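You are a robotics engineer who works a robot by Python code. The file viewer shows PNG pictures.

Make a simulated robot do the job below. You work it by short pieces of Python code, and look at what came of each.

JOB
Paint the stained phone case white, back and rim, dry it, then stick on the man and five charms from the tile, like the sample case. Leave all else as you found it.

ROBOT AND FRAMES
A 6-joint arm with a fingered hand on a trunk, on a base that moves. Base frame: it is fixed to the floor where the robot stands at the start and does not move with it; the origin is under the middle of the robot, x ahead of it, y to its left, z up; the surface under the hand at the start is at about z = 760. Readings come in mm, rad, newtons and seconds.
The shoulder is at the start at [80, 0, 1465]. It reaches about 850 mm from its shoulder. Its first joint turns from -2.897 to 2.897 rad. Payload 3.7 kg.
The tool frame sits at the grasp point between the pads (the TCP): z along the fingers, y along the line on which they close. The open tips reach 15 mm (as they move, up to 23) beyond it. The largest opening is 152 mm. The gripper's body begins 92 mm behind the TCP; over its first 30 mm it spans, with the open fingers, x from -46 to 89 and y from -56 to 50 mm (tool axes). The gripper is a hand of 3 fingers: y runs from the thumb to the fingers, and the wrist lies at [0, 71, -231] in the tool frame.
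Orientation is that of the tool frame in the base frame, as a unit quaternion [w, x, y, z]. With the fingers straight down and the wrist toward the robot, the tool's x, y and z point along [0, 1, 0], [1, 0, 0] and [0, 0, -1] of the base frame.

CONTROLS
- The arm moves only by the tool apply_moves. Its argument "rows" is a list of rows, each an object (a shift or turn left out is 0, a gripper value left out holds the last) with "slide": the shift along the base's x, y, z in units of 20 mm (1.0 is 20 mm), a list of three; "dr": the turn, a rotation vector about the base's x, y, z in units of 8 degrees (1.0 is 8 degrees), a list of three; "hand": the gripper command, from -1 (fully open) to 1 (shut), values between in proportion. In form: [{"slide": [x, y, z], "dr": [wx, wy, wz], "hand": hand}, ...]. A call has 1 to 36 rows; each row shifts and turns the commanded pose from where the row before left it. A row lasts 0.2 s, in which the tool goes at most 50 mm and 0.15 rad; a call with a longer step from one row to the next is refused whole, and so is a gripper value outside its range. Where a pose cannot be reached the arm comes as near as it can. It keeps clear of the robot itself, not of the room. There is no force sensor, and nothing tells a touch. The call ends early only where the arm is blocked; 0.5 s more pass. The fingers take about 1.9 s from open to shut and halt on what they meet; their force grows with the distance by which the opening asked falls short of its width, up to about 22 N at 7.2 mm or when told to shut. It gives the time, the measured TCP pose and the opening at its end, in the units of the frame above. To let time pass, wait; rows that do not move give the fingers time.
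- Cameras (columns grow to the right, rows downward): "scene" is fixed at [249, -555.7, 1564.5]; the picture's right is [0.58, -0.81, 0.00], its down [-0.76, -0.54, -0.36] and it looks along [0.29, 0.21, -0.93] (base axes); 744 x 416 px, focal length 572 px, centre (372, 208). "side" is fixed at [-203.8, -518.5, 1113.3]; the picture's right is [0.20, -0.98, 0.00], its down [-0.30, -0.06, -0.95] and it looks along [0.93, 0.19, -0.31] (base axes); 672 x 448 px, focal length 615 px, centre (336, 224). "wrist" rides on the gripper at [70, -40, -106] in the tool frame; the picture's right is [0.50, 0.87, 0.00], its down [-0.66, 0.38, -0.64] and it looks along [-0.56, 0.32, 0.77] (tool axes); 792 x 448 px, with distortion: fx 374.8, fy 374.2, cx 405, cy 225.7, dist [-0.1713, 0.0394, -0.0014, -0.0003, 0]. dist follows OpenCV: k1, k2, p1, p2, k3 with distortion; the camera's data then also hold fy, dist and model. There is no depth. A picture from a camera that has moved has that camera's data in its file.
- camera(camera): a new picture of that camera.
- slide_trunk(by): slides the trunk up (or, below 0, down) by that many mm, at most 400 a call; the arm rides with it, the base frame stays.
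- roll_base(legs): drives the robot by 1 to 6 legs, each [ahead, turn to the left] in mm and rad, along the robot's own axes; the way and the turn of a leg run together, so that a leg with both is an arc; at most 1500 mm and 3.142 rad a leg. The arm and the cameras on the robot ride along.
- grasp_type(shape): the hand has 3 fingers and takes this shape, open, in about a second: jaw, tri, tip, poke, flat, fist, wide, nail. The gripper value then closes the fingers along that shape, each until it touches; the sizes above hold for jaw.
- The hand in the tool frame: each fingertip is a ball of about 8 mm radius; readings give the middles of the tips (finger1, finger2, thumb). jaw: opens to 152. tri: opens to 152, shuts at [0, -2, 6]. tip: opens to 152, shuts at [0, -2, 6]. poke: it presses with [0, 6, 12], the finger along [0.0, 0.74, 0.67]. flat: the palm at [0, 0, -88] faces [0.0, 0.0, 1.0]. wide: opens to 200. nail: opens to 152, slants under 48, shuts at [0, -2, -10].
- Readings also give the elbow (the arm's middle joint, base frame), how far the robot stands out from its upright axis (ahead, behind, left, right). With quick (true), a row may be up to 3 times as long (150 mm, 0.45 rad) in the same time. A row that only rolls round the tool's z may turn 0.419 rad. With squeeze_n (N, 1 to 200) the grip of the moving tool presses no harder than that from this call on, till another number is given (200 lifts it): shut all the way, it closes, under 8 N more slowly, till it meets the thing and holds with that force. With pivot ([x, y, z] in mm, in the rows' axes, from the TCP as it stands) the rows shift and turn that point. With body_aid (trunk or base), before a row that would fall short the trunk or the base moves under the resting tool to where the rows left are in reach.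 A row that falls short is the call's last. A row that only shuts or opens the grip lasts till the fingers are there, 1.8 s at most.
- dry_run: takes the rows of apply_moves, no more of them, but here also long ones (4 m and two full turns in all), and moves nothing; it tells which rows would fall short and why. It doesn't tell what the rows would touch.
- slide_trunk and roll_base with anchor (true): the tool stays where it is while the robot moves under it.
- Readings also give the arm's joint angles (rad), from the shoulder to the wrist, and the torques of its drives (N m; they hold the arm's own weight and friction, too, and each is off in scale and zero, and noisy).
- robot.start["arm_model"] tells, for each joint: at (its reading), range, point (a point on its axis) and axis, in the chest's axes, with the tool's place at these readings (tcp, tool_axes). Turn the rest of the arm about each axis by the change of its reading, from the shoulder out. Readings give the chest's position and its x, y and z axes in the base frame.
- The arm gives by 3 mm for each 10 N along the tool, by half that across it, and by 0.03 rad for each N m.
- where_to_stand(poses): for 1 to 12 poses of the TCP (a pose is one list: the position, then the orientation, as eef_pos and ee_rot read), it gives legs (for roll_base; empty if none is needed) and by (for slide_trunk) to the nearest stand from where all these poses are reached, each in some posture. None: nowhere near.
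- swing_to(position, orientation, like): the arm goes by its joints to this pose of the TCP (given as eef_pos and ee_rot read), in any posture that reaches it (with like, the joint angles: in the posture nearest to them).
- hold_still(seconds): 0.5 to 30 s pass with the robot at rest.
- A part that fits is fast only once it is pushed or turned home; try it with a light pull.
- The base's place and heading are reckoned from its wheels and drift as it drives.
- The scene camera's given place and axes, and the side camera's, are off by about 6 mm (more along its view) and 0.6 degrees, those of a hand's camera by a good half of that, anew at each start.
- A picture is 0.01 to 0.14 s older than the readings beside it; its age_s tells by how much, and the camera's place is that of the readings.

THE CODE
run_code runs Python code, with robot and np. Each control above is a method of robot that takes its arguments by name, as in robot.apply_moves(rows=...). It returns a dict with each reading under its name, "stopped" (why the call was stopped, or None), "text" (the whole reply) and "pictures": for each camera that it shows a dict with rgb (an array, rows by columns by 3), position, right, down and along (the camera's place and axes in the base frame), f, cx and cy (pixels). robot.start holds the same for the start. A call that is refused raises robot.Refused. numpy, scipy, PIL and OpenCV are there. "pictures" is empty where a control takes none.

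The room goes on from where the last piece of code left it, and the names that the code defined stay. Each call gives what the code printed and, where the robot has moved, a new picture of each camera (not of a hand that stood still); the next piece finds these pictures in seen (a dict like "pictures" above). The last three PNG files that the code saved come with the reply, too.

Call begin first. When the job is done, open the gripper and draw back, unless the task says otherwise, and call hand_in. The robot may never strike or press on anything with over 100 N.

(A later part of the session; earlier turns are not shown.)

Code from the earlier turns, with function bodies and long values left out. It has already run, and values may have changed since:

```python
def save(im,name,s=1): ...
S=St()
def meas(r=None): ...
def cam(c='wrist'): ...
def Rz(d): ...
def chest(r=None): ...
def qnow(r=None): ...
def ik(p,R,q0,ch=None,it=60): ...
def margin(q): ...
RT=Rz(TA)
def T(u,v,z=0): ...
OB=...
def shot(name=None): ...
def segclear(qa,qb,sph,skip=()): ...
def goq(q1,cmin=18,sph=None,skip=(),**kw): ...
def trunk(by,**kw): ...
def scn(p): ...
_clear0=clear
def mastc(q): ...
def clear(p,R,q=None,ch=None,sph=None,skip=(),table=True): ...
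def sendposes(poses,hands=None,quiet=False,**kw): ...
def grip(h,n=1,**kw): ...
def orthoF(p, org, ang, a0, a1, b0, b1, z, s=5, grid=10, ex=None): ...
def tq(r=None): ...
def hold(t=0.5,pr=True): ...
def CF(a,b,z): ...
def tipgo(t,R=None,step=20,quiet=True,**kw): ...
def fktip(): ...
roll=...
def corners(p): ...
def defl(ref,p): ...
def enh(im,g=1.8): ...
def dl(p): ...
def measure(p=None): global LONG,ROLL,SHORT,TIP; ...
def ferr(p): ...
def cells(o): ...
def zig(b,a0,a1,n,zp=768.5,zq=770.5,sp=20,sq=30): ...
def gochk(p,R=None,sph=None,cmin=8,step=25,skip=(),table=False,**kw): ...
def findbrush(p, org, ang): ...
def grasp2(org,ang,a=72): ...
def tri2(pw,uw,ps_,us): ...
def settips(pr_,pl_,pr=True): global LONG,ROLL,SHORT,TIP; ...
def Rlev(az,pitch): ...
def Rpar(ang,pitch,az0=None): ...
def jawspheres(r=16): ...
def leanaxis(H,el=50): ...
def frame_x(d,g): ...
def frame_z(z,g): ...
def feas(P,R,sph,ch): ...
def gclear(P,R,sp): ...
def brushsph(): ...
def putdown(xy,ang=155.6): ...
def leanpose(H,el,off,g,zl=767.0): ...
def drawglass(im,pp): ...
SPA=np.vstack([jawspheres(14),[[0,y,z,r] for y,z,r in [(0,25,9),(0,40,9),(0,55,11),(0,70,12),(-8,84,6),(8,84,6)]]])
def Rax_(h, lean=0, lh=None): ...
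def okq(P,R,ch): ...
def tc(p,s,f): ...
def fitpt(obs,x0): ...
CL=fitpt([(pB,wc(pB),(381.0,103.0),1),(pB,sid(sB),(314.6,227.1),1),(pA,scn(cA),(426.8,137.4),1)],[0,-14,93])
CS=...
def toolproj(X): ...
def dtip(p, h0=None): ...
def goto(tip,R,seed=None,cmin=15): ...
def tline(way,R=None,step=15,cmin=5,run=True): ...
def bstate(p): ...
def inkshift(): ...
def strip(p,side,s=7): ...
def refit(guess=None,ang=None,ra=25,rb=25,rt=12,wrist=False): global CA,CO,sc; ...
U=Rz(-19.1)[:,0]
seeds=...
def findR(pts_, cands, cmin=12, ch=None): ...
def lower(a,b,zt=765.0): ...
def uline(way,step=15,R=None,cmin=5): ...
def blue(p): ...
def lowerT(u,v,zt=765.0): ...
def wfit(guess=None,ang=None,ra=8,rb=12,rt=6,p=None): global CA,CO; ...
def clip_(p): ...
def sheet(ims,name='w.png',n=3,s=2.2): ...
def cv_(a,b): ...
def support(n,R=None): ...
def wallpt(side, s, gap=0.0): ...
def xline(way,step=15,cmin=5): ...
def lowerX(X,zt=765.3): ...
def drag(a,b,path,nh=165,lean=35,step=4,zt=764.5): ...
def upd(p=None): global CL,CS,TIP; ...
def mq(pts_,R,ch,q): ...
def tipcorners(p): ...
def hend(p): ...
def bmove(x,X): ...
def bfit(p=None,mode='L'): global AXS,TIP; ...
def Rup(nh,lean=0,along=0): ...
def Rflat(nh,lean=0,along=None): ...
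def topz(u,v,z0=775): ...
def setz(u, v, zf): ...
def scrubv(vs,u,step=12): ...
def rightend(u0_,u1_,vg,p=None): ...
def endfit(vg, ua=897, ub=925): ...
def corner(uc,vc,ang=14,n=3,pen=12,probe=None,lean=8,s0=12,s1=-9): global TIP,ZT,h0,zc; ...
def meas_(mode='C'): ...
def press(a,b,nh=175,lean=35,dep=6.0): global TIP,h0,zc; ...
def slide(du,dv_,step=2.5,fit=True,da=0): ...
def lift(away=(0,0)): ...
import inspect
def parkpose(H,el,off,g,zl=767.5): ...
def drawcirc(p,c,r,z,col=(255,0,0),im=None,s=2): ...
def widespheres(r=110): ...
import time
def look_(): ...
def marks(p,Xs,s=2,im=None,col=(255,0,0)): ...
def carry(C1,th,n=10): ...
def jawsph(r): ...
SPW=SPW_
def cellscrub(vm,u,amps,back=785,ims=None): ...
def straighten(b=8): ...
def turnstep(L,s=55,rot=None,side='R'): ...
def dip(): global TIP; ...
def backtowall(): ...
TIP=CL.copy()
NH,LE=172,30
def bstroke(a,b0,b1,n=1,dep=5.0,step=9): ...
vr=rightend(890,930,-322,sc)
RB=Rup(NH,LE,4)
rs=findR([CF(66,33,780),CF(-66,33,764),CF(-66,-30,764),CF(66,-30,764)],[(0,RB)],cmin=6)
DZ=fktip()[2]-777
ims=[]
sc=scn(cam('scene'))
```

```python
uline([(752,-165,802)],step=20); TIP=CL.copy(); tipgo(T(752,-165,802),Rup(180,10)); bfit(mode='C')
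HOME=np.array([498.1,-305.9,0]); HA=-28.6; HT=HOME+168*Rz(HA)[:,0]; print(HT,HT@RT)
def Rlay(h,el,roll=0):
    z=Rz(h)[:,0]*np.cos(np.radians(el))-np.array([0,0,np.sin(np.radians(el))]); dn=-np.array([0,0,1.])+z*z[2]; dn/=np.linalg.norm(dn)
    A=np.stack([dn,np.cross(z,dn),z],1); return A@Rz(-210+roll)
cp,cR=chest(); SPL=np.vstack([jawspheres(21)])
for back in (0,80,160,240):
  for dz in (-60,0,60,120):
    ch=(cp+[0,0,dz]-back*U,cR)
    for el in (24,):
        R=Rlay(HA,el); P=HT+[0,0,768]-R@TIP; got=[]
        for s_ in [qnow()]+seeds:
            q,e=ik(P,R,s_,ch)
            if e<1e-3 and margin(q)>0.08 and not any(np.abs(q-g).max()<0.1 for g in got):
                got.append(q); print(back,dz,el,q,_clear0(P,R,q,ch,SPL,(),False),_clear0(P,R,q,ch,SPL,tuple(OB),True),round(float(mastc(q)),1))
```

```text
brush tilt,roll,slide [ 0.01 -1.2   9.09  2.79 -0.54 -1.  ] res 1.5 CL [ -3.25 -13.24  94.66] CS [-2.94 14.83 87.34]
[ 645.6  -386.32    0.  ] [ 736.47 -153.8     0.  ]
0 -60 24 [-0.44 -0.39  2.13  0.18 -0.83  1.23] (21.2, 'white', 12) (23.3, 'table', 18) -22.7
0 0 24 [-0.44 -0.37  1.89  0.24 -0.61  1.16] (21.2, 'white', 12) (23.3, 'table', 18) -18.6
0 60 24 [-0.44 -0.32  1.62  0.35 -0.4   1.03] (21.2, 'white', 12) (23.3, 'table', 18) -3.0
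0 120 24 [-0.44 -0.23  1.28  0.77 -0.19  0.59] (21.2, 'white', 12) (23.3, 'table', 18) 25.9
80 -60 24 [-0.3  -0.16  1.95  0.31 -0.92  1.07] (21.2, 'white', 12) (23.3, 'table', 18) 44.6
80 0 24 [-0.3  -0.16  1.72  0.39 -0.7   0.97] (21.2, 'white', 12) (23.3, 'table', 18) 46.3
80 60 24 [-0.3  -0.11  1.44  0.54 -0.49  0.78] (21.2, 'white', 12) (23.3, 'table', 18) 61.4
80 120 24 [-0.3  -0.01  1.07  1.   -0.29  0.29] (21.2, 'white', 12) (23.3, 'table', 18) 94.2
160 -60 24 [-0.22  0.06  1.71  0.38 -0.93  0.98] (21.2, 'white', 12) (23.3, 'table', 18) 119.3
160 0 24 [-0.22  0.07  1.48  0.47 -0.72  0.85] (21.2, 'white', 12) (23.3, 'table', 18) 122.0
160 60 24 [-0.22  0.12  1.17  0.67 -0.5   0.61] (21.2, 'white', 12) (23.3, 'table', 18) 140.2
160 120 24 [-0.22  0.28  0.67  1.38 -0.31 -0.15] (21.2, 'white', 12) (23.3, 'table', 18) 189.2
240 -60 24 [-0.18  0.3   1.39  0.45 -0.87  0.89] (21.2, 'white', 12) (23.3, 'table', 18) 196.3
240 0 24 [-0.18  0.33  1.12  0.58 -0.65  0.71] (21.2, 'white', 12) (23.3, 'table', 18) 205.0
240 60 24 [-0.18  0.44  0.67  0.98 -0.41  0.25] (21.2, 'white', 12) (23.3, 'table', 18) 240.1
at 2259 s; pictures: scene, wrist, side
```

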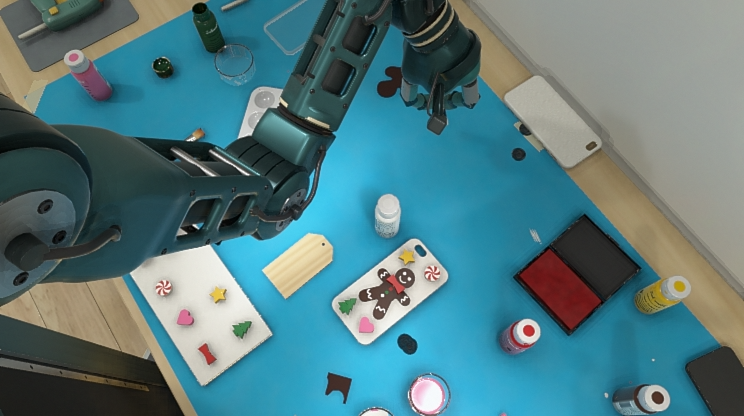

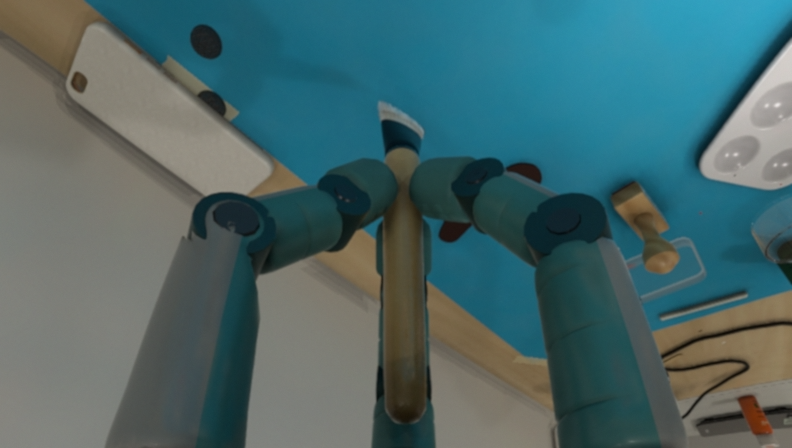

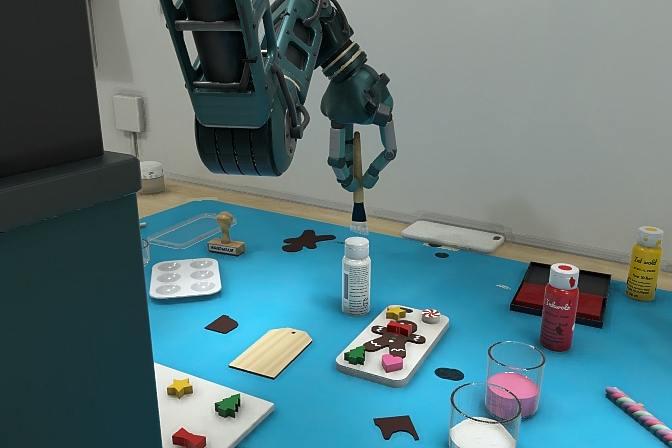

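```python
TIP=CL.copy(); sc=scn(cam('scene')); vr=rightend(890,930,-322,sc); CO=T(914,vr+79.5,0); print(vr)
RB=Rup(NH,LE,4)
rs=findR([CF(66,33,780),CF(-66,33,764),CF(-66,-30,764),CF(66,-30,764)],[(0,RB)],cmin=6)
goto(CF(0,5,795),RB,seed=rs[0][2]); upd_h=hend(shot())
xline([CF(0,5,777)]); DZ=fktip()[2]-777; print('dz',DZ)
ims=[]
for a,b0 in [(-62,28),(-44,31),(-25,31),(-6,31),(13,31),(32,31),(50,31),(69,6)]:
    ims.append(clip_(bstroke(a,b0,-27,1,dep=3.8,step=12)))
tlast=S.last['t']
xline([S.p+S.R@TIP+[0,0,22]-15*U],step=15); uline([(775,-175,805)],step=25); tipgo(T(752,-165,802),Rup(180,10)); p=shot('dry0'); ims.append(clip_(p)); sheet(ims)
sc=scn(cam('scene')); save(enh(orthoF(sc,T(0,-240,0),-19.1,850,970,-105,105,769.5,5,0),1.2),'o.png')
```

```text
-323.0
dz -1.415776228225468
-62 defl [-5.07 -0.5 ] fk [-60.68 -34.01 766.15]
-44 defl [-4.28 -0.35] fk [-42.74 -34.21 766.3 ]
-25 defl [-6.   -0.26] fk [-24.84 -32.87 764.45]
-6 defl [-5.22 -0.75] fk [ -3.81 -33.43 765.95]
13 defl [-7.21 -0.21] fk [ 15.12 -32.17 765.22]
32 defl [-7.34  0.17] fk [ 34.08 -33.13 764.36]
50 defl [-10.96   0.05] fk [ 52.09 -32.36 765.26]
69 defl [-8.   -0.96] fk [ 70.24 -32.46 765.38]
at 2307 s; pictures: scene, wrist, side, w.png, o.png
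```

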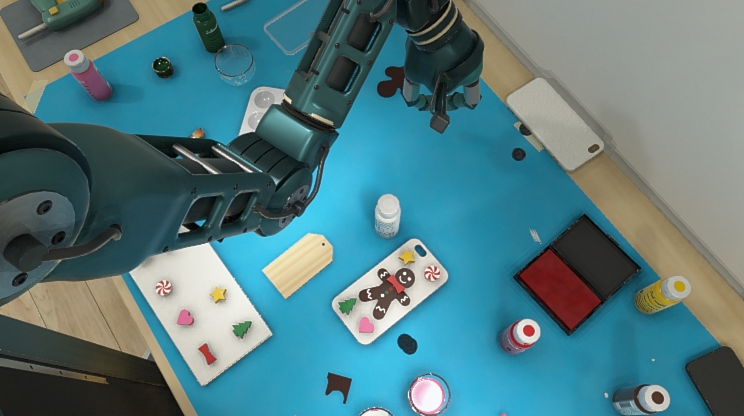

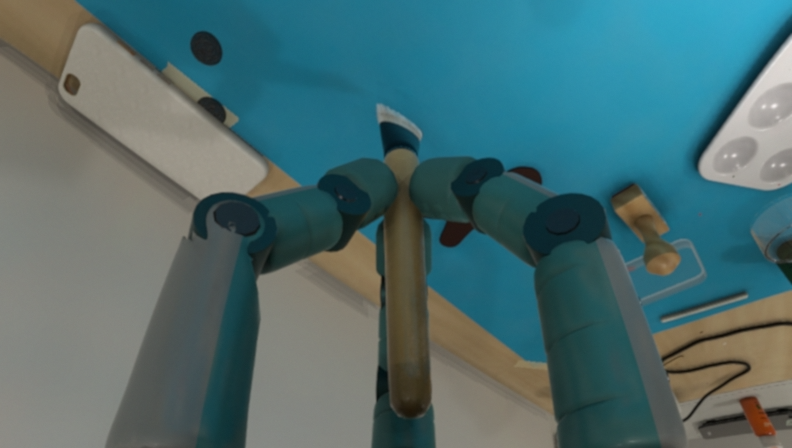

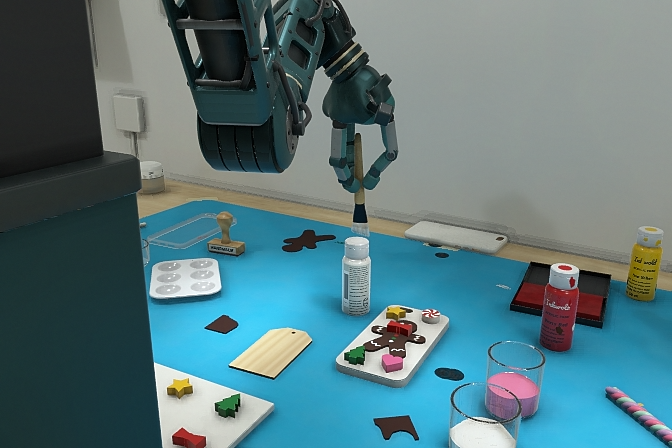

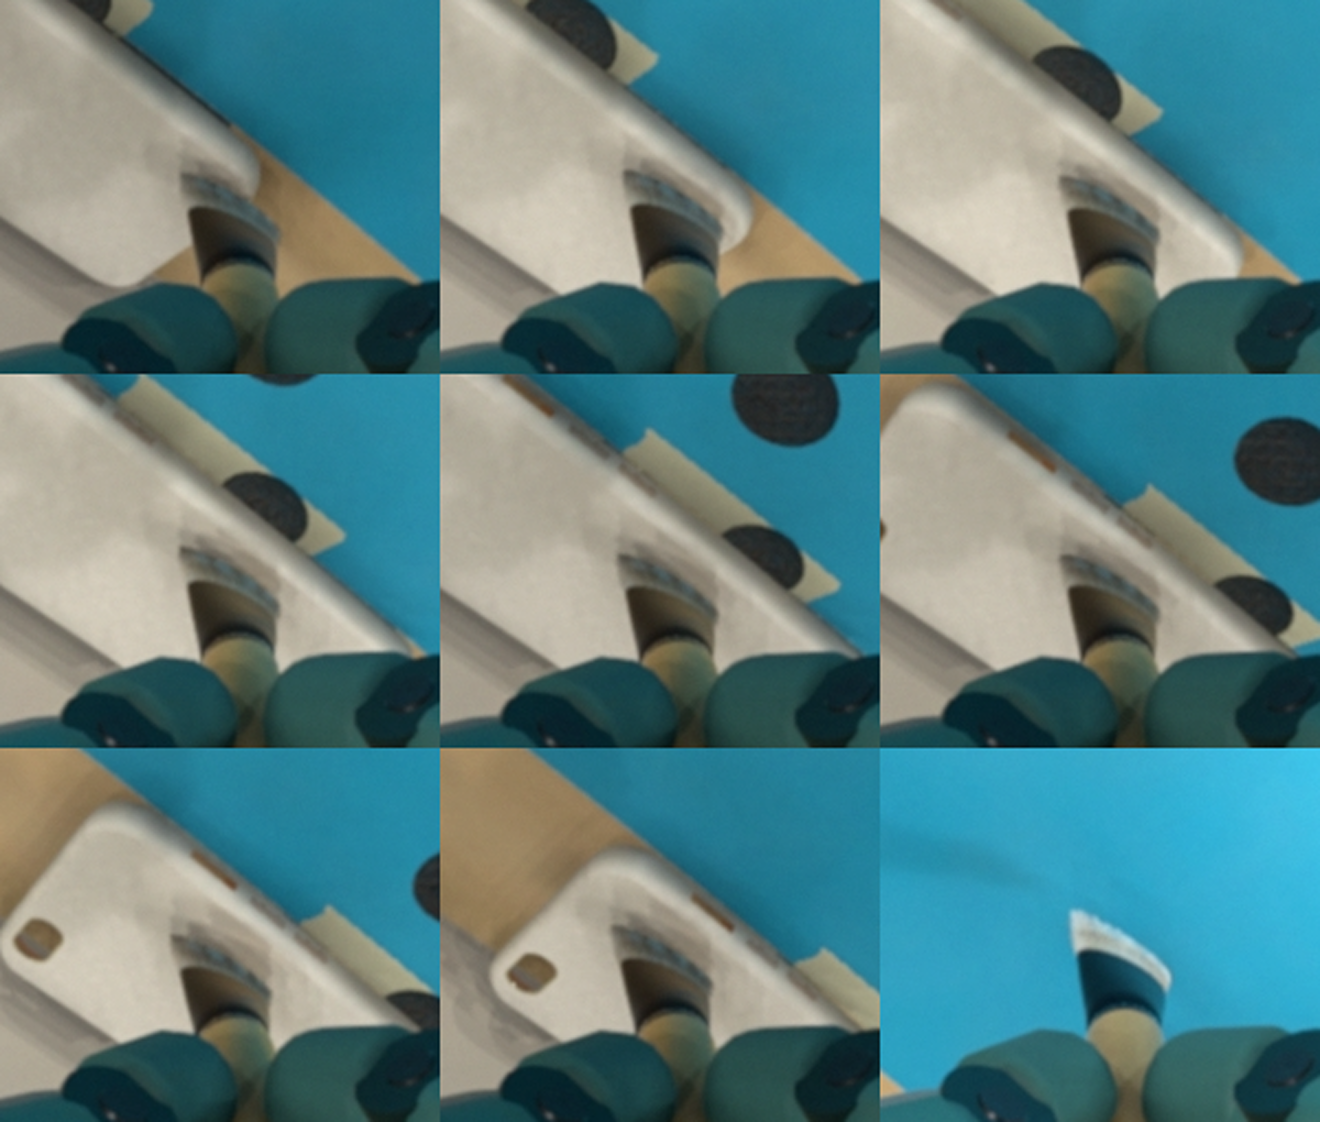

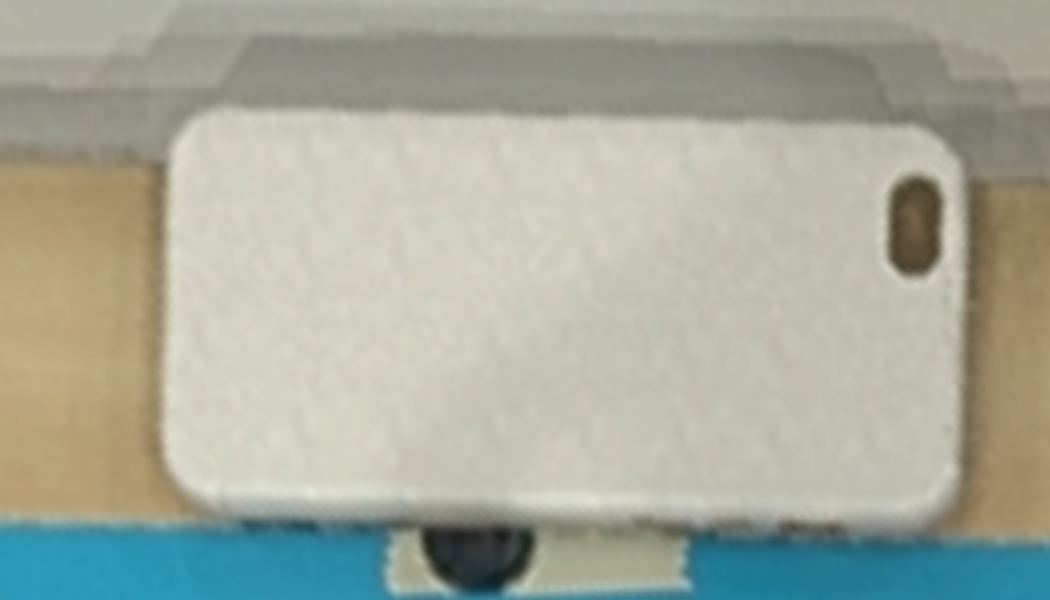

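```python
bfit(mode='L'); tipgo(T(858,-290,782),Rup(180,10))
DRYP=(S.p.copy(),S.R.copy())
L=[(S.last['t'],look_())]; t0=time.time()
for k in range(5):
    hold(30,False); hold(30,False); L.append((S.last['t'],look_()))
print([l[0] for l in L],tlast,hend(shot()))
sheet([l[1].astype(np.uint8)[20:260,230:530] for l in L],s=1.7)
```

```text
brush tilt,roll,slide [ 0.17 -2.43  8.83  3.34 -0.54 -0.93] res 1.4 CL [ -5.23 -13.43  95.1 ] CS [-4.63 14.66 87.87]
[2309.4, 2369.4, 2429.4, 2489.4, 2549.4, 2609.4] 2302.9 [409.46 418.  ]
at 2609 s; pictures: scene, wrist, side, w.png
```

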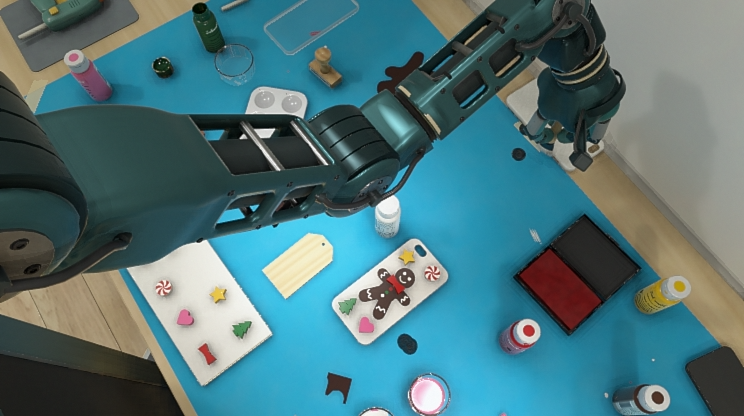

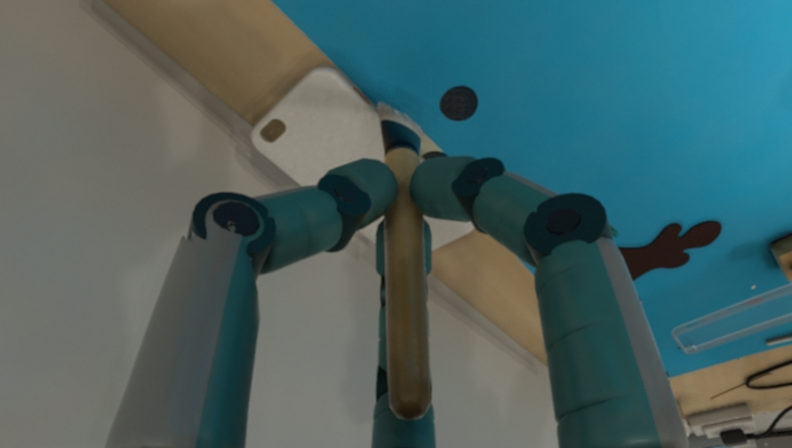

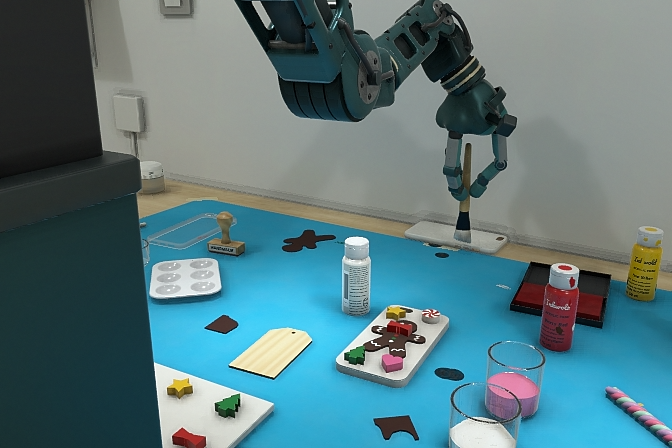

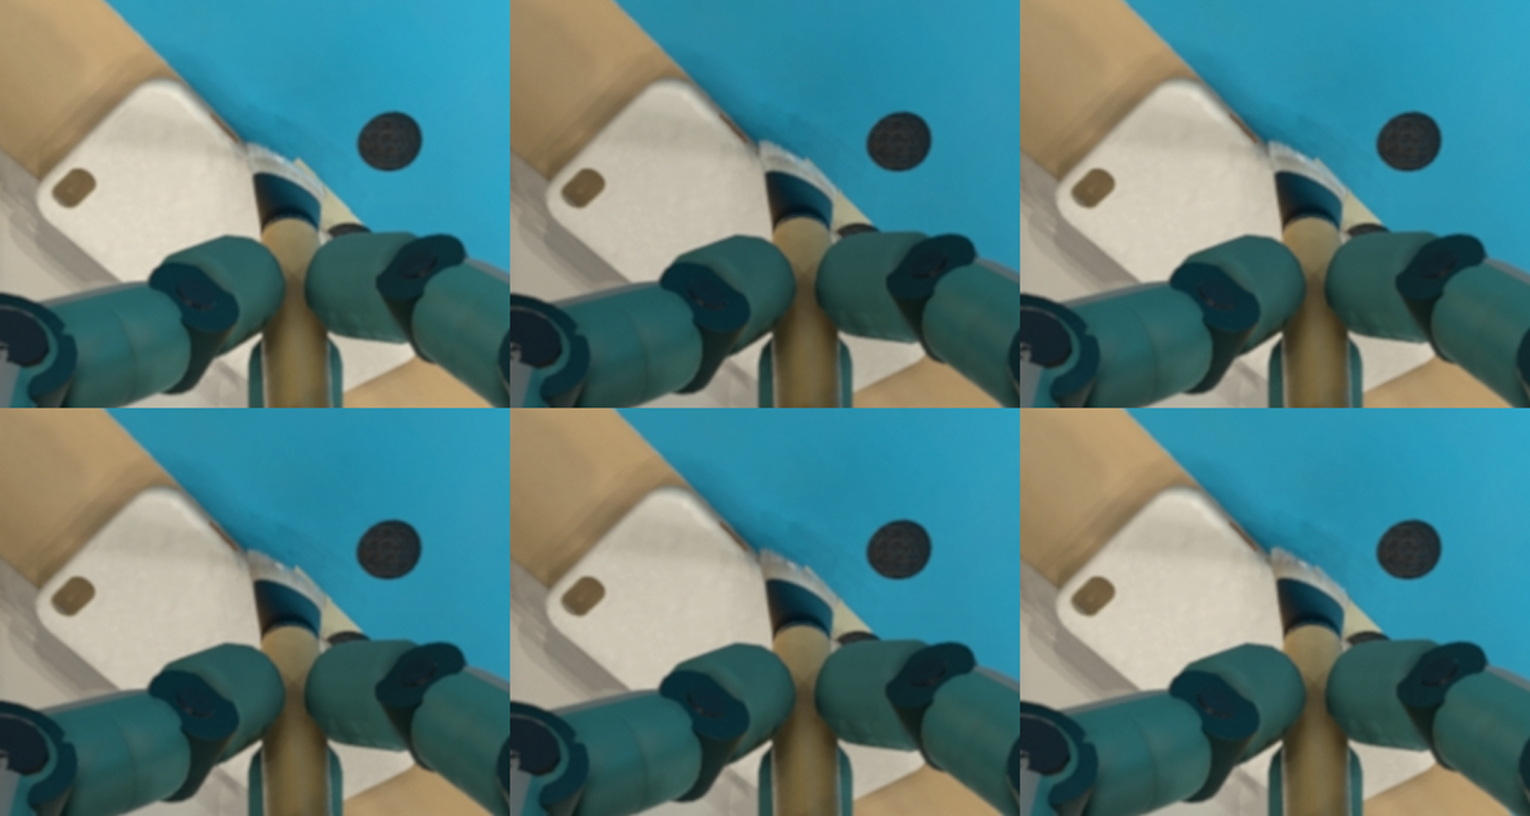

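```python
def nrm(im):
    g=im[20:60,420:520].mean((0,1)); return im/g*L[-1][1][20:60,420:520].mean((0,1))
ref=nrm(L[-1][1])
for t,im in L:
    n=nrm(im); print(t,(n[110:150,300:350].mean((0,1))/n[30:60,230:270].mean((0,1))).round(3),n[112:118,388:405].mean((0,1)).round(1),n[70:76,318:330].mean((0,1)).round(1))
sheet([np.clip(128+8*(nrm(l[1])-ref),0,255).astype(np.uint8)[20:260,230:530] for l in L[:-1]]+[ref.astype(np.uint8)[20:260,230:530]],s=1.7)
```

```text
2309.4 [1.24 1.4  1.74] [ 89.4 109.9 112. ] [148.7 147.2 135.7]
2369.4 [1.25 1.4  1.76] [ 99.  110.9 110.3] [153.2 146.9 135. ]
2429.4 [1.25 1.4  1.75] [ 96.9 110.2 109.3] [149.7 146.8 135.3]
2489.4 [1.25 1.4  1.76] [ 85.9 101.3 101.9] [151.9 146.8 135.3]
2549.4 [1.24 1.4  1.75] [ 90.5 100.8  99.7] [151.6 147.1 135.6]
2609.4 [1.24 1.4  1.74] [ 92.7 102.2  99.6] [149.5 146.9 135.3]
at 2609 s; pictures: w.png
```

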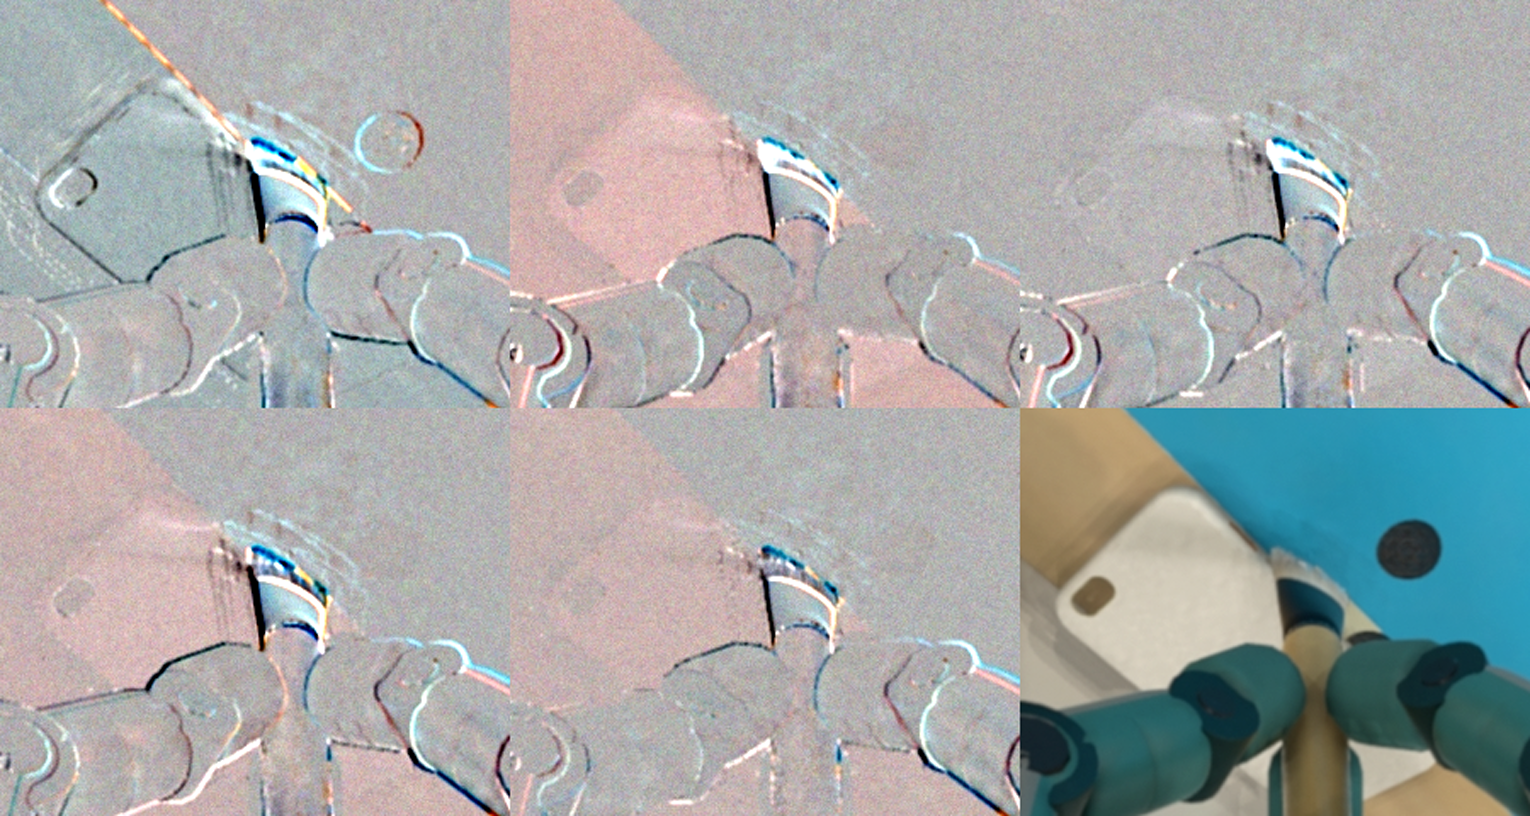

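```python
uline([(800,-220,802)],step=25); uline([(752,-165,802)],step=25)
try: bfit(mode='C')
except AssertionError: upd(); print('kept',CL,CS)
TIP=(CL+CS)/2
cp,cR=chest()
for dz in (130,150):
  ch=(cp+[0,0,dz],cR)
  for el in (10,13,16,19,22):
    R=Rlay(HA,el); zt=763.5-min((R@(CL-TIP))[2],(R@(CS-TIP))[2]); P=HT+[0,0,zt]-R@TIP
    for s_ in ([-0.44,-0.23,1.28,0.77,-0.19,0.59],[-0.44,-0.23,1.28,2.4,-0.19,-1.0]):
        q,e=ik(P,R,np.array(s_),ch)
        if e<1e-3: print(dz,el,P,q,_clear0(P,R,q,ch,SPL,(),False),_clear0(P,R,q,ch,SPL,tuple(OB),True),round(float(mastc(q)),1)); break
```

```text
brush tilt,roll,slide [-0.04 -1.72  8.81  3.49 -0.43 -0.76] res 1.1 CL [ -4.03 -12.94  95.34] CS [-3.52 15.13 88.  ]
130 10 [ 568.11 -340.84  789.87] [-0.57 -0.03  0.62  0.11  0.51  1.2 ] (21.8, 'white', 12) (-4.5, 'table', 20) 86.2
130 13 [ 569.07 -341.37  794.65] [-0.55 -0.1   0.83  0.05  0.34  1.27] (21.8, 'white', 12) (2.7, 'table', 20) 64.6
130 16 [ 570.25 -342.01  799.36] [-0.52 -0.15  0.97 -0.11  0.2   1.44] (21.8, 'white', 12) (9.8, 'table', 20) 50.6
130 19 [ 571.63 -342.77  803.96] [-0.49 -0.18  1.09  2.46 -0.1  -1.12] (21.8, 'white', 12) (16.9, 'table', 20) 40.6
130 22 [ 573.23 -343.63  808.45] [-0.46 -0.21  1.19  1.22 -0.11  0.14] (21.8, 'white', 12) (23.9, 'table', 20) 33.4
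150 13 [ 569.07 -341.37  794.65] [-0.55  0.02  0.53  0.04  0.52  1.28] (21.8, 'white', 12) (2.7, 'table', 20) 99.5
150 16 [ 570.25 -342.01  799.36] [-0.52 -0.07  0.76 -0.07  0.33  1.4 ] (21.8, 'white', 12) (9.8, 'table', 20) 74.3
150 19 [ 571.63 -342.77  803.96] [-0.49 -0.12  0.92  2.82 -0.2  -1.48] (21.8, 'white', 12) (16.9, 'table', 20) 59.7
150 22 [ 573.23 -343.63  808.45] [-0.46 -0.15  1.03  2.09 -0.12 -0.73] (21.8, 'white', 12) (23.9, 'table', 20) 49.7
at 2612 s; pictures: scene, wrist, side
```

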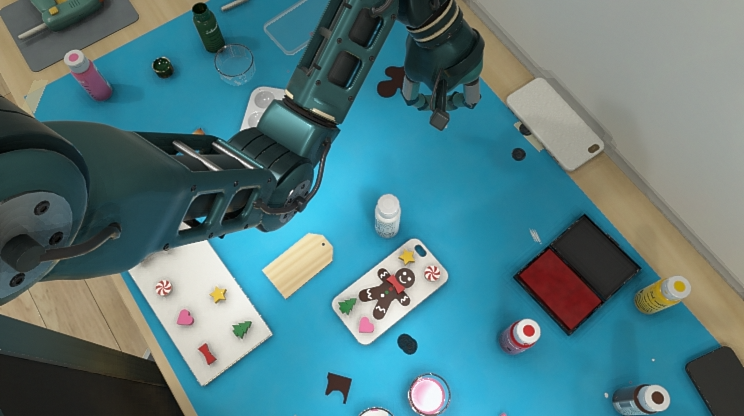

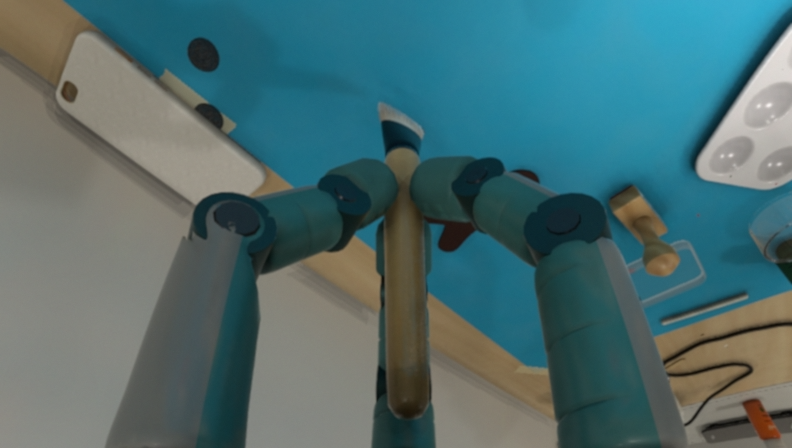

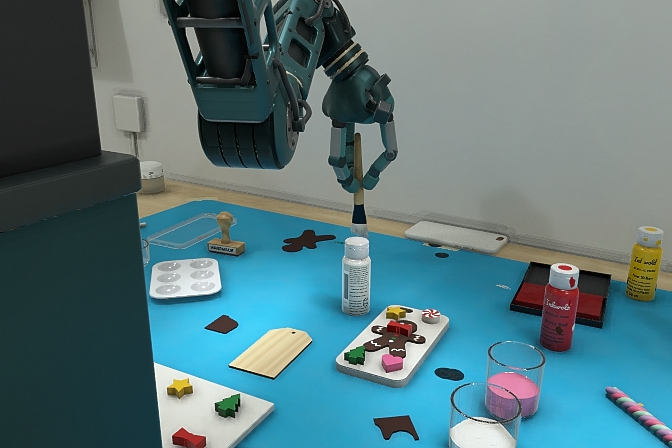

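```python
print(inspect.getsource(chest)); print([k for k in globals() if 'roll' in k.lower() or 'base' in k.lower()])
for back in (50,65,80):
  for dz in (-20,20,60):
    ch=(cp+[0,0,dz]-back*U,cR); el=16
    R=Rlay(HA,el); zt=763.5-min((R@(CL-TIP))[2],(R@(CS-TIP))[2]); P=HT+[0,0,zt]-R@TIP
    q,e=ik(P,R,np.array([-0.3,-0.16,1.72,0.39,-0.7,0.97]),ch); print('lay',back,dz,q,round(e,4),_clear0(P,R,q,ch,SPL,(),False),round(float(mastc(q)),1))
  for z in (1220,1190,1160,1130):
    ch=(np.r_[cp[:2],z]-back*U,cR)
    q,e=ik(T(853,-248,762),Rax_(190.2),np.array([-0.18,0.75,0.83,-0.67,-1.36,-1.84]),ch)
    q2,e2=ik(T(750,-248,778),Rax_(190.2),q,ch)
    print('pinch',back,z,q,round(e,4),clear(T(853,-248,762),Rax_(190.2),q,ch=ch,sph=SPW,table=False),q2,round(e2,4),clear(T(750,-248,778),Rax_(190.2),q2,ch=ch,sph=SPW,table=False))
```

```text
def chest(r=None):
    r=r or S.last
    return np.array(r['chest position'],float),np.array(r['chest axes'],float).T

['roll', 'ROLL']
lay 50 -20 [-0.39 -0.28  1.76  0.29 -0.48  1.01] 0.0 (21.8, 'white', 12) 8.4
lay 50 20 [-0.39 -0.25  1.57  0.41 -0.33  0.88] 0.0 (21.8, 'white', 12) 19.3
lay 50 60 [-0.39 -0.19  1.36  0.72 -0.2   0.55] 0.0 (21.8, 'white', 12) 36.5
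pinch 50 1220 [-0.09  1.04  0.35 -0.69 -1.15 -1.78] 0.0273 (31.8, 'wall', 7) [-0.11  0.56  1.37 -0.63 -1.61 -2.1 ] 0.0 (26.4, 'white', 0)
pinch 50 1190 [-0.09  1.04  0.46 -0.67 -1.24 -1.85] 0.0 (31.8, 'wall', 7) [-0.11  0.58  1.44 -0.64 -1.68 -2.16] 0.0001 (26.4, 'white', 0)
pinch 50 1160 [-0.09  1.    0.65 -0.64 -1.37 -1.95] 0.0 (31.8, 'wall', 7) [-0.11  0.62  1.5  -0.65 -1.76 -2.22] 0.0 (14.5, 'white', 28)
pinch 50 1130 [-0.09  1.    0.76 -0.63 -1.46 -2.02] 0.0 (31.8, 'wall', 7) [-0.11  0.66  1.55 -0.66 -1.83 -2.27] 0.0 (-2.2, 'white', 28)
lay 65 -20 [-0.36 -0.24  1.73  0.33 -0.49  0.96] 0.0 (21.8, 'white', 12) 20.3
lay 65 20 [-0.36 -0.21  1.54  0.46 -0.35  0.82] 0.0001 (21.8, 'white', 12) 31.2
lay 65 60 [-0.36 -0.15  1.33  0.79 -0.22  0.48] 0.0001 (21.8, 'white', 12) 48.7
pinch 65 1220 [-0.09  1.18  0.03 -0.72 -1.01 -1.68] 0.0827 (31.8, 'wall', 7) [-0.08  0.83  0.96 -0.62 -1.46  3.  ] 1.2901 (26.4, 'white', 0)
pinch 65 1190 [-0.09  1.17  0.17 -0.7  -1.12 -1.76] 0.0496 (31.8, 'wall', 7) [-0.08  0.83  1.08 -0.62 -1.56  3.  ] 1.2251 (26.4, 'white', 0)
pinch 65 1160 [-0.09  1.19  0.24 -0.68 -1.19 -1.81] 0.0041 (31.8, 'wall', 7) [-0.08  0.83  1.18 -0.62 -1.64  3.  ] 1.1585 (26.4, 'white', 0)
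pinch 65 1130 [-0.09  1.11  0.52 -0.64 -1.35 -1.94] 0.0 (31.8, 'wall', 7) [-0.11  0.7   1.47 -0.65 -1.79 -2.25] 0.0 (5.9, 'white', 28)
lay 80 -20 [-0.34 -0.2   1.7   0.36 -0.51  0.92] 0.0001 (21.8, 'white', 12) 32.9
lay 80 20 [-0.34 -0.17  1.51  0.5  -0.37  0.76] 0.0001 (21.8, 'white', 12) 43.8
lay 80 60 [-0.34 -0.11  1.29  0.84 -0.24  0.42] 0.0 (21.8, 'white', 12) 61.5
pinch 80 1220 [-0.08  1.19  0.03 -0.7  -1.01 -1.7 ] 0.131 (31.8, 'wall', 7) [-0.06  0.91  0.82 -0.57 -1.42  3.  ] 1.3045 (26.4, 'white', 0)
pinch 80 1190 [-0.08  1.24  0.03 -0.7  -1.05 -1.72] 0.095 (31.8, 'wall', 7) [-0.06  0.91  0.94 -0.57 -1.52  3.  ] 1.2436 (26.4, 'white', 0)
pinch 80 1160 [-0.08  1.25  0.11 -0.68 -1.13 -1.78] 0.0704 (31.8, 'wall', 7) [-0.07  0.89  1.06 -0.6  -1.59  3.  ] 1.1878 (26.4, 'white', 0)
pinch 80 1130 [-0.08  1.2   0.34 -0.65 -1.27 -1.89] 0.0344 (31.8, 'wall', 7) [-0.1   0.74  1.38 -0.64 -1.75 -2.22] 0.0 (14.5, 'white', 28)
at 2612 s; pictures: none, as the robot has not moved
```

```python
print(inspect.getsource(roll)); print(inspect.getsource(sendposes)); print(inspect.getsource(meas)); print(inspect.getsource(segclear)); print(S.last['stands out'],S.last['robot x, y, heading'])
```

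```text
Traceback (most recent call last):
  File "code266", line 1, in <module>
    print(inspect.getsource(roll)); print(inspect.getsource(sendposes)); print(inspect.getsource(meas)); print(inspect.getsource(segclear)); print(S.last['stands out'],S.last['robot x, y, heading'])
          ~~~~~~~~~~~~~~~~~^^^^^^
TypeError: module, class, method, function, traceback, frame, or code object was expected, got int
at 2612 s; pictures: none, as the robot has not moved
```

```python
print(S.last['stands out'],S.last['robot x, y, heading'])
def drive(legs):
    r=robot.roll_base(legs=legs); S.last=r; S.p,S.R=meas(r); print('base',r['robot x, y, heading'],(np.r_[r['robot x, y, heading'][:2],0]@RT)[:2],r['stopped'],r['eef_pos']); return r
uline([(775,-150,850)],step=25)
trunk(25)
print(clear(S.p-90*U,S.R,qnow(),ch=(chest()[0]-90*U,chest()[1]),sph=SPA),clear(S.p-45*U,S.R,qnow(),ch=(chest()[0]-45*U,chest()[1]),sph=SPA))
drive([[-90,0]])
```

```text
[553.0, 268.0, 304.0, 304.0] [131.2, -295.2, -0.333]
trunk [131.9, -297.1, 1336.5] [668.1, -396.4, 960.4] None
(94.1, 'white', 33) (110.8, 'table', 35)
base [53.2, -267.9, -0.329] [ 137.93 -235.74] None [584.9, -365.8, 961.9]
at 2616 s; pictures: scene, wrist, side
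```

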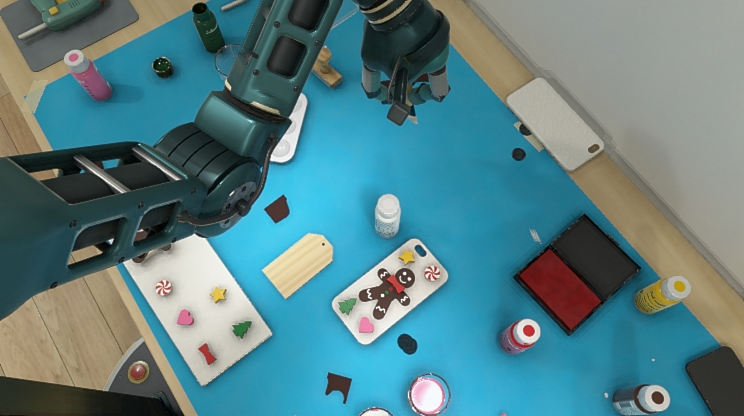

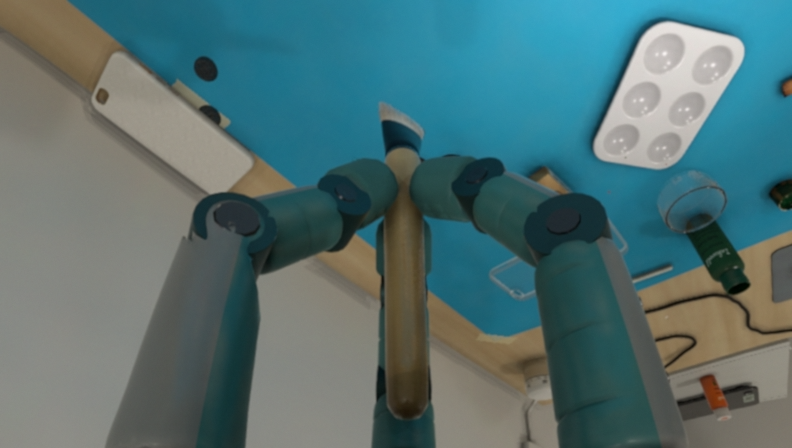

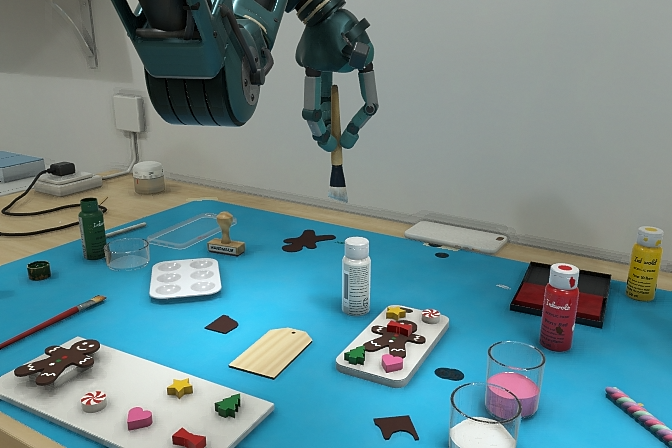

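```python
OB['pal']=(520,-165,72,773)
el=16; RL=Rlay(HA,el); zt=763.5-min((RL@(CL-TIP))[2],(RL@(CS-TIP))[2]); PL=HT+[0,0,zt]-RL@TIP
q,e=ik(PL+[0,0,90],RL,np.array([-0.3,-0.16,1.72,0.39,-0.7,0.97])); print(q,e); assert e<1e-3
goq(q,sph=SPA,quiet=True,cmin=15)
gochk(PL+[0,0,15],RL,sph=SPL,cmin=8,step=15,table=True); print(qnow(),fktip())
p=shot('lay0'); save(p,'w.png',1.5); save(cam('side')['rgb'][100:400,150:450],'d.png',3)
```

```text
[-0.33 -0.2   1.88  0.3  -0.68  1.  ] 1.0717772498345648e-06
[-0.33 -0.16  1.54  0.47 -0.41  0.8 ] [ 646.09 -387.29  786.22]
at 2624 s; pictures: scene, wrist, side, w.png, d.png
```

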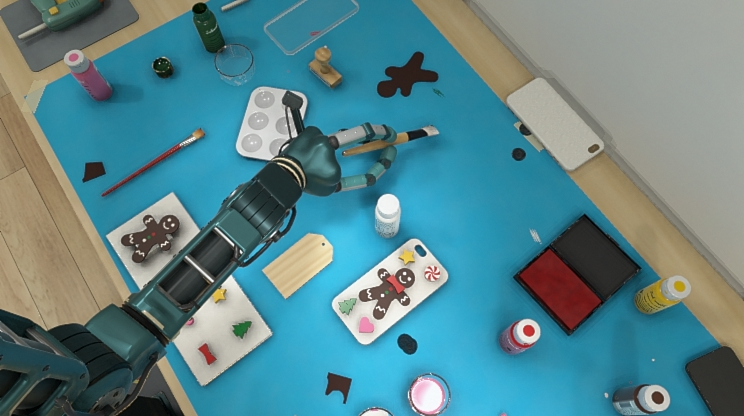

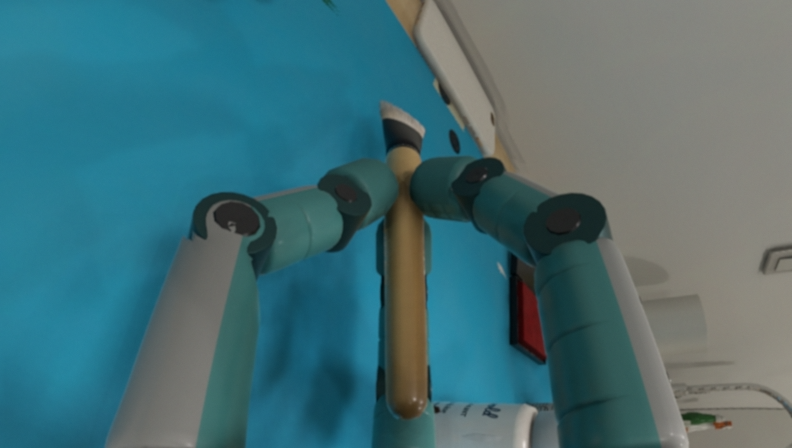

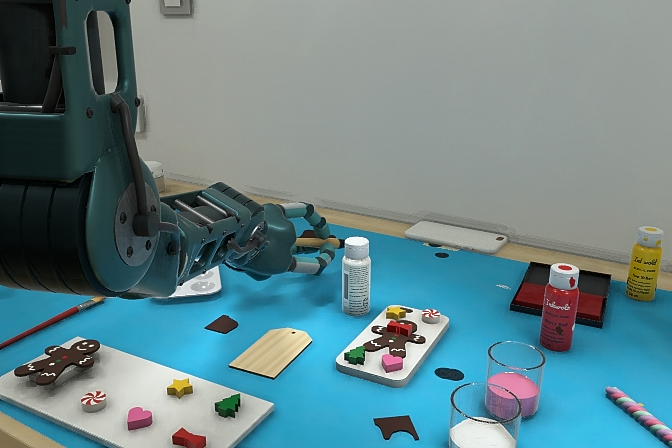

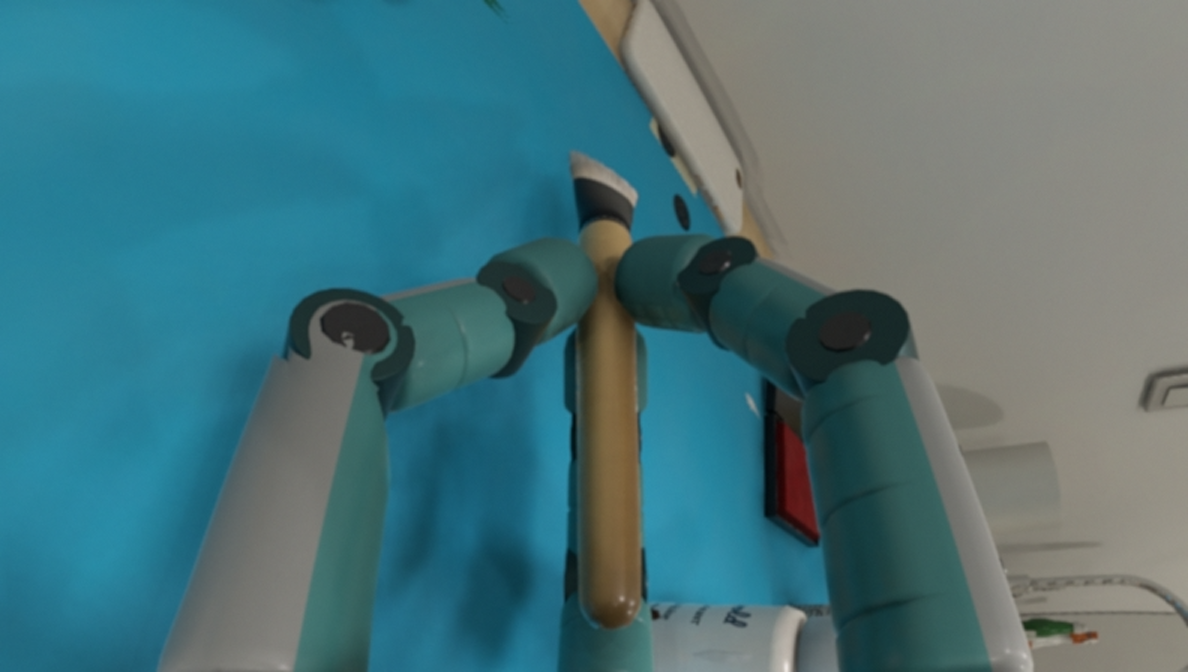

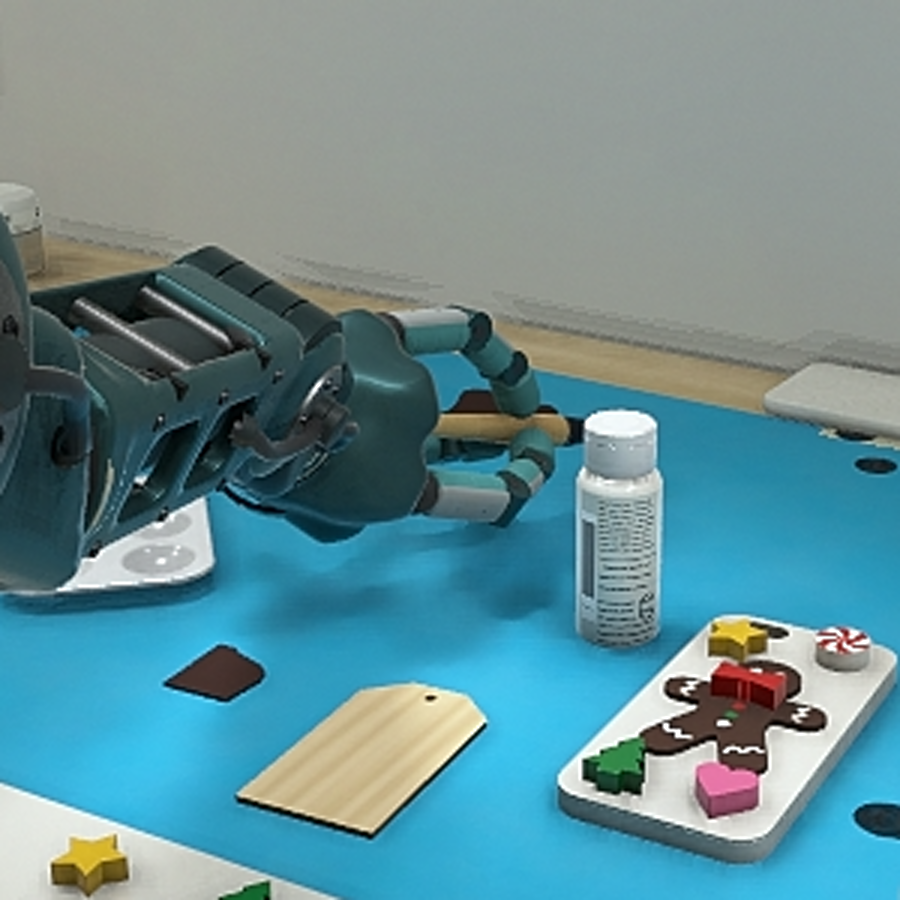

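```python
gochk(PL-[0,0,2.5],RL,sph=SPL,cmin=4,step=5,table=True); print(fktip(),tq())
ims=[shot()['rgb'][60:448,250:560]]
for h in (0.8,0.73,0.66,0.6):
    grip(h); hold(0.6,False); ims.append(shot()['rgb'][60:448,250:560])
sheet(ims,n=5,s=1.0); save(cam('scene')['rgb'][80:260,280:480],'s.png',4)
```

```text
[ 645.62 -386.66  768.04] [ 0.67  5.54  5.94 -0.1   0.79 -0.16]
0.8 gap 16.1 [[12.1, 7.1, 5.4], [-13.2, 8.3, 4.9], [-0.7, -15.2, 4.7]] [568.0, -341.8, 797.1]
0.73 gap 21.4 [[13.9, 8.1, 4.7], [-15.4, 9.3, 5.1], [-0.4, -18.0, 5.0]] [568.0, -341.8, 797.1]
0.66 gap 24.5 [[17.7, 10.8, 5.9], [-18.6, 10.2, 6.0], [-0.5, -21.7, 5.6]] [568.0, -341.8, 797.1]
0.6 gap 28.3 [[19.8, 12.0, 5.7], [-19.7, 12.0, 6.6], [0.1, -23.2, 6.7]] [568.0, -341.8, 797.1]
at 2631 s; pictures: scene, wrist, side, w.png, s.png
```

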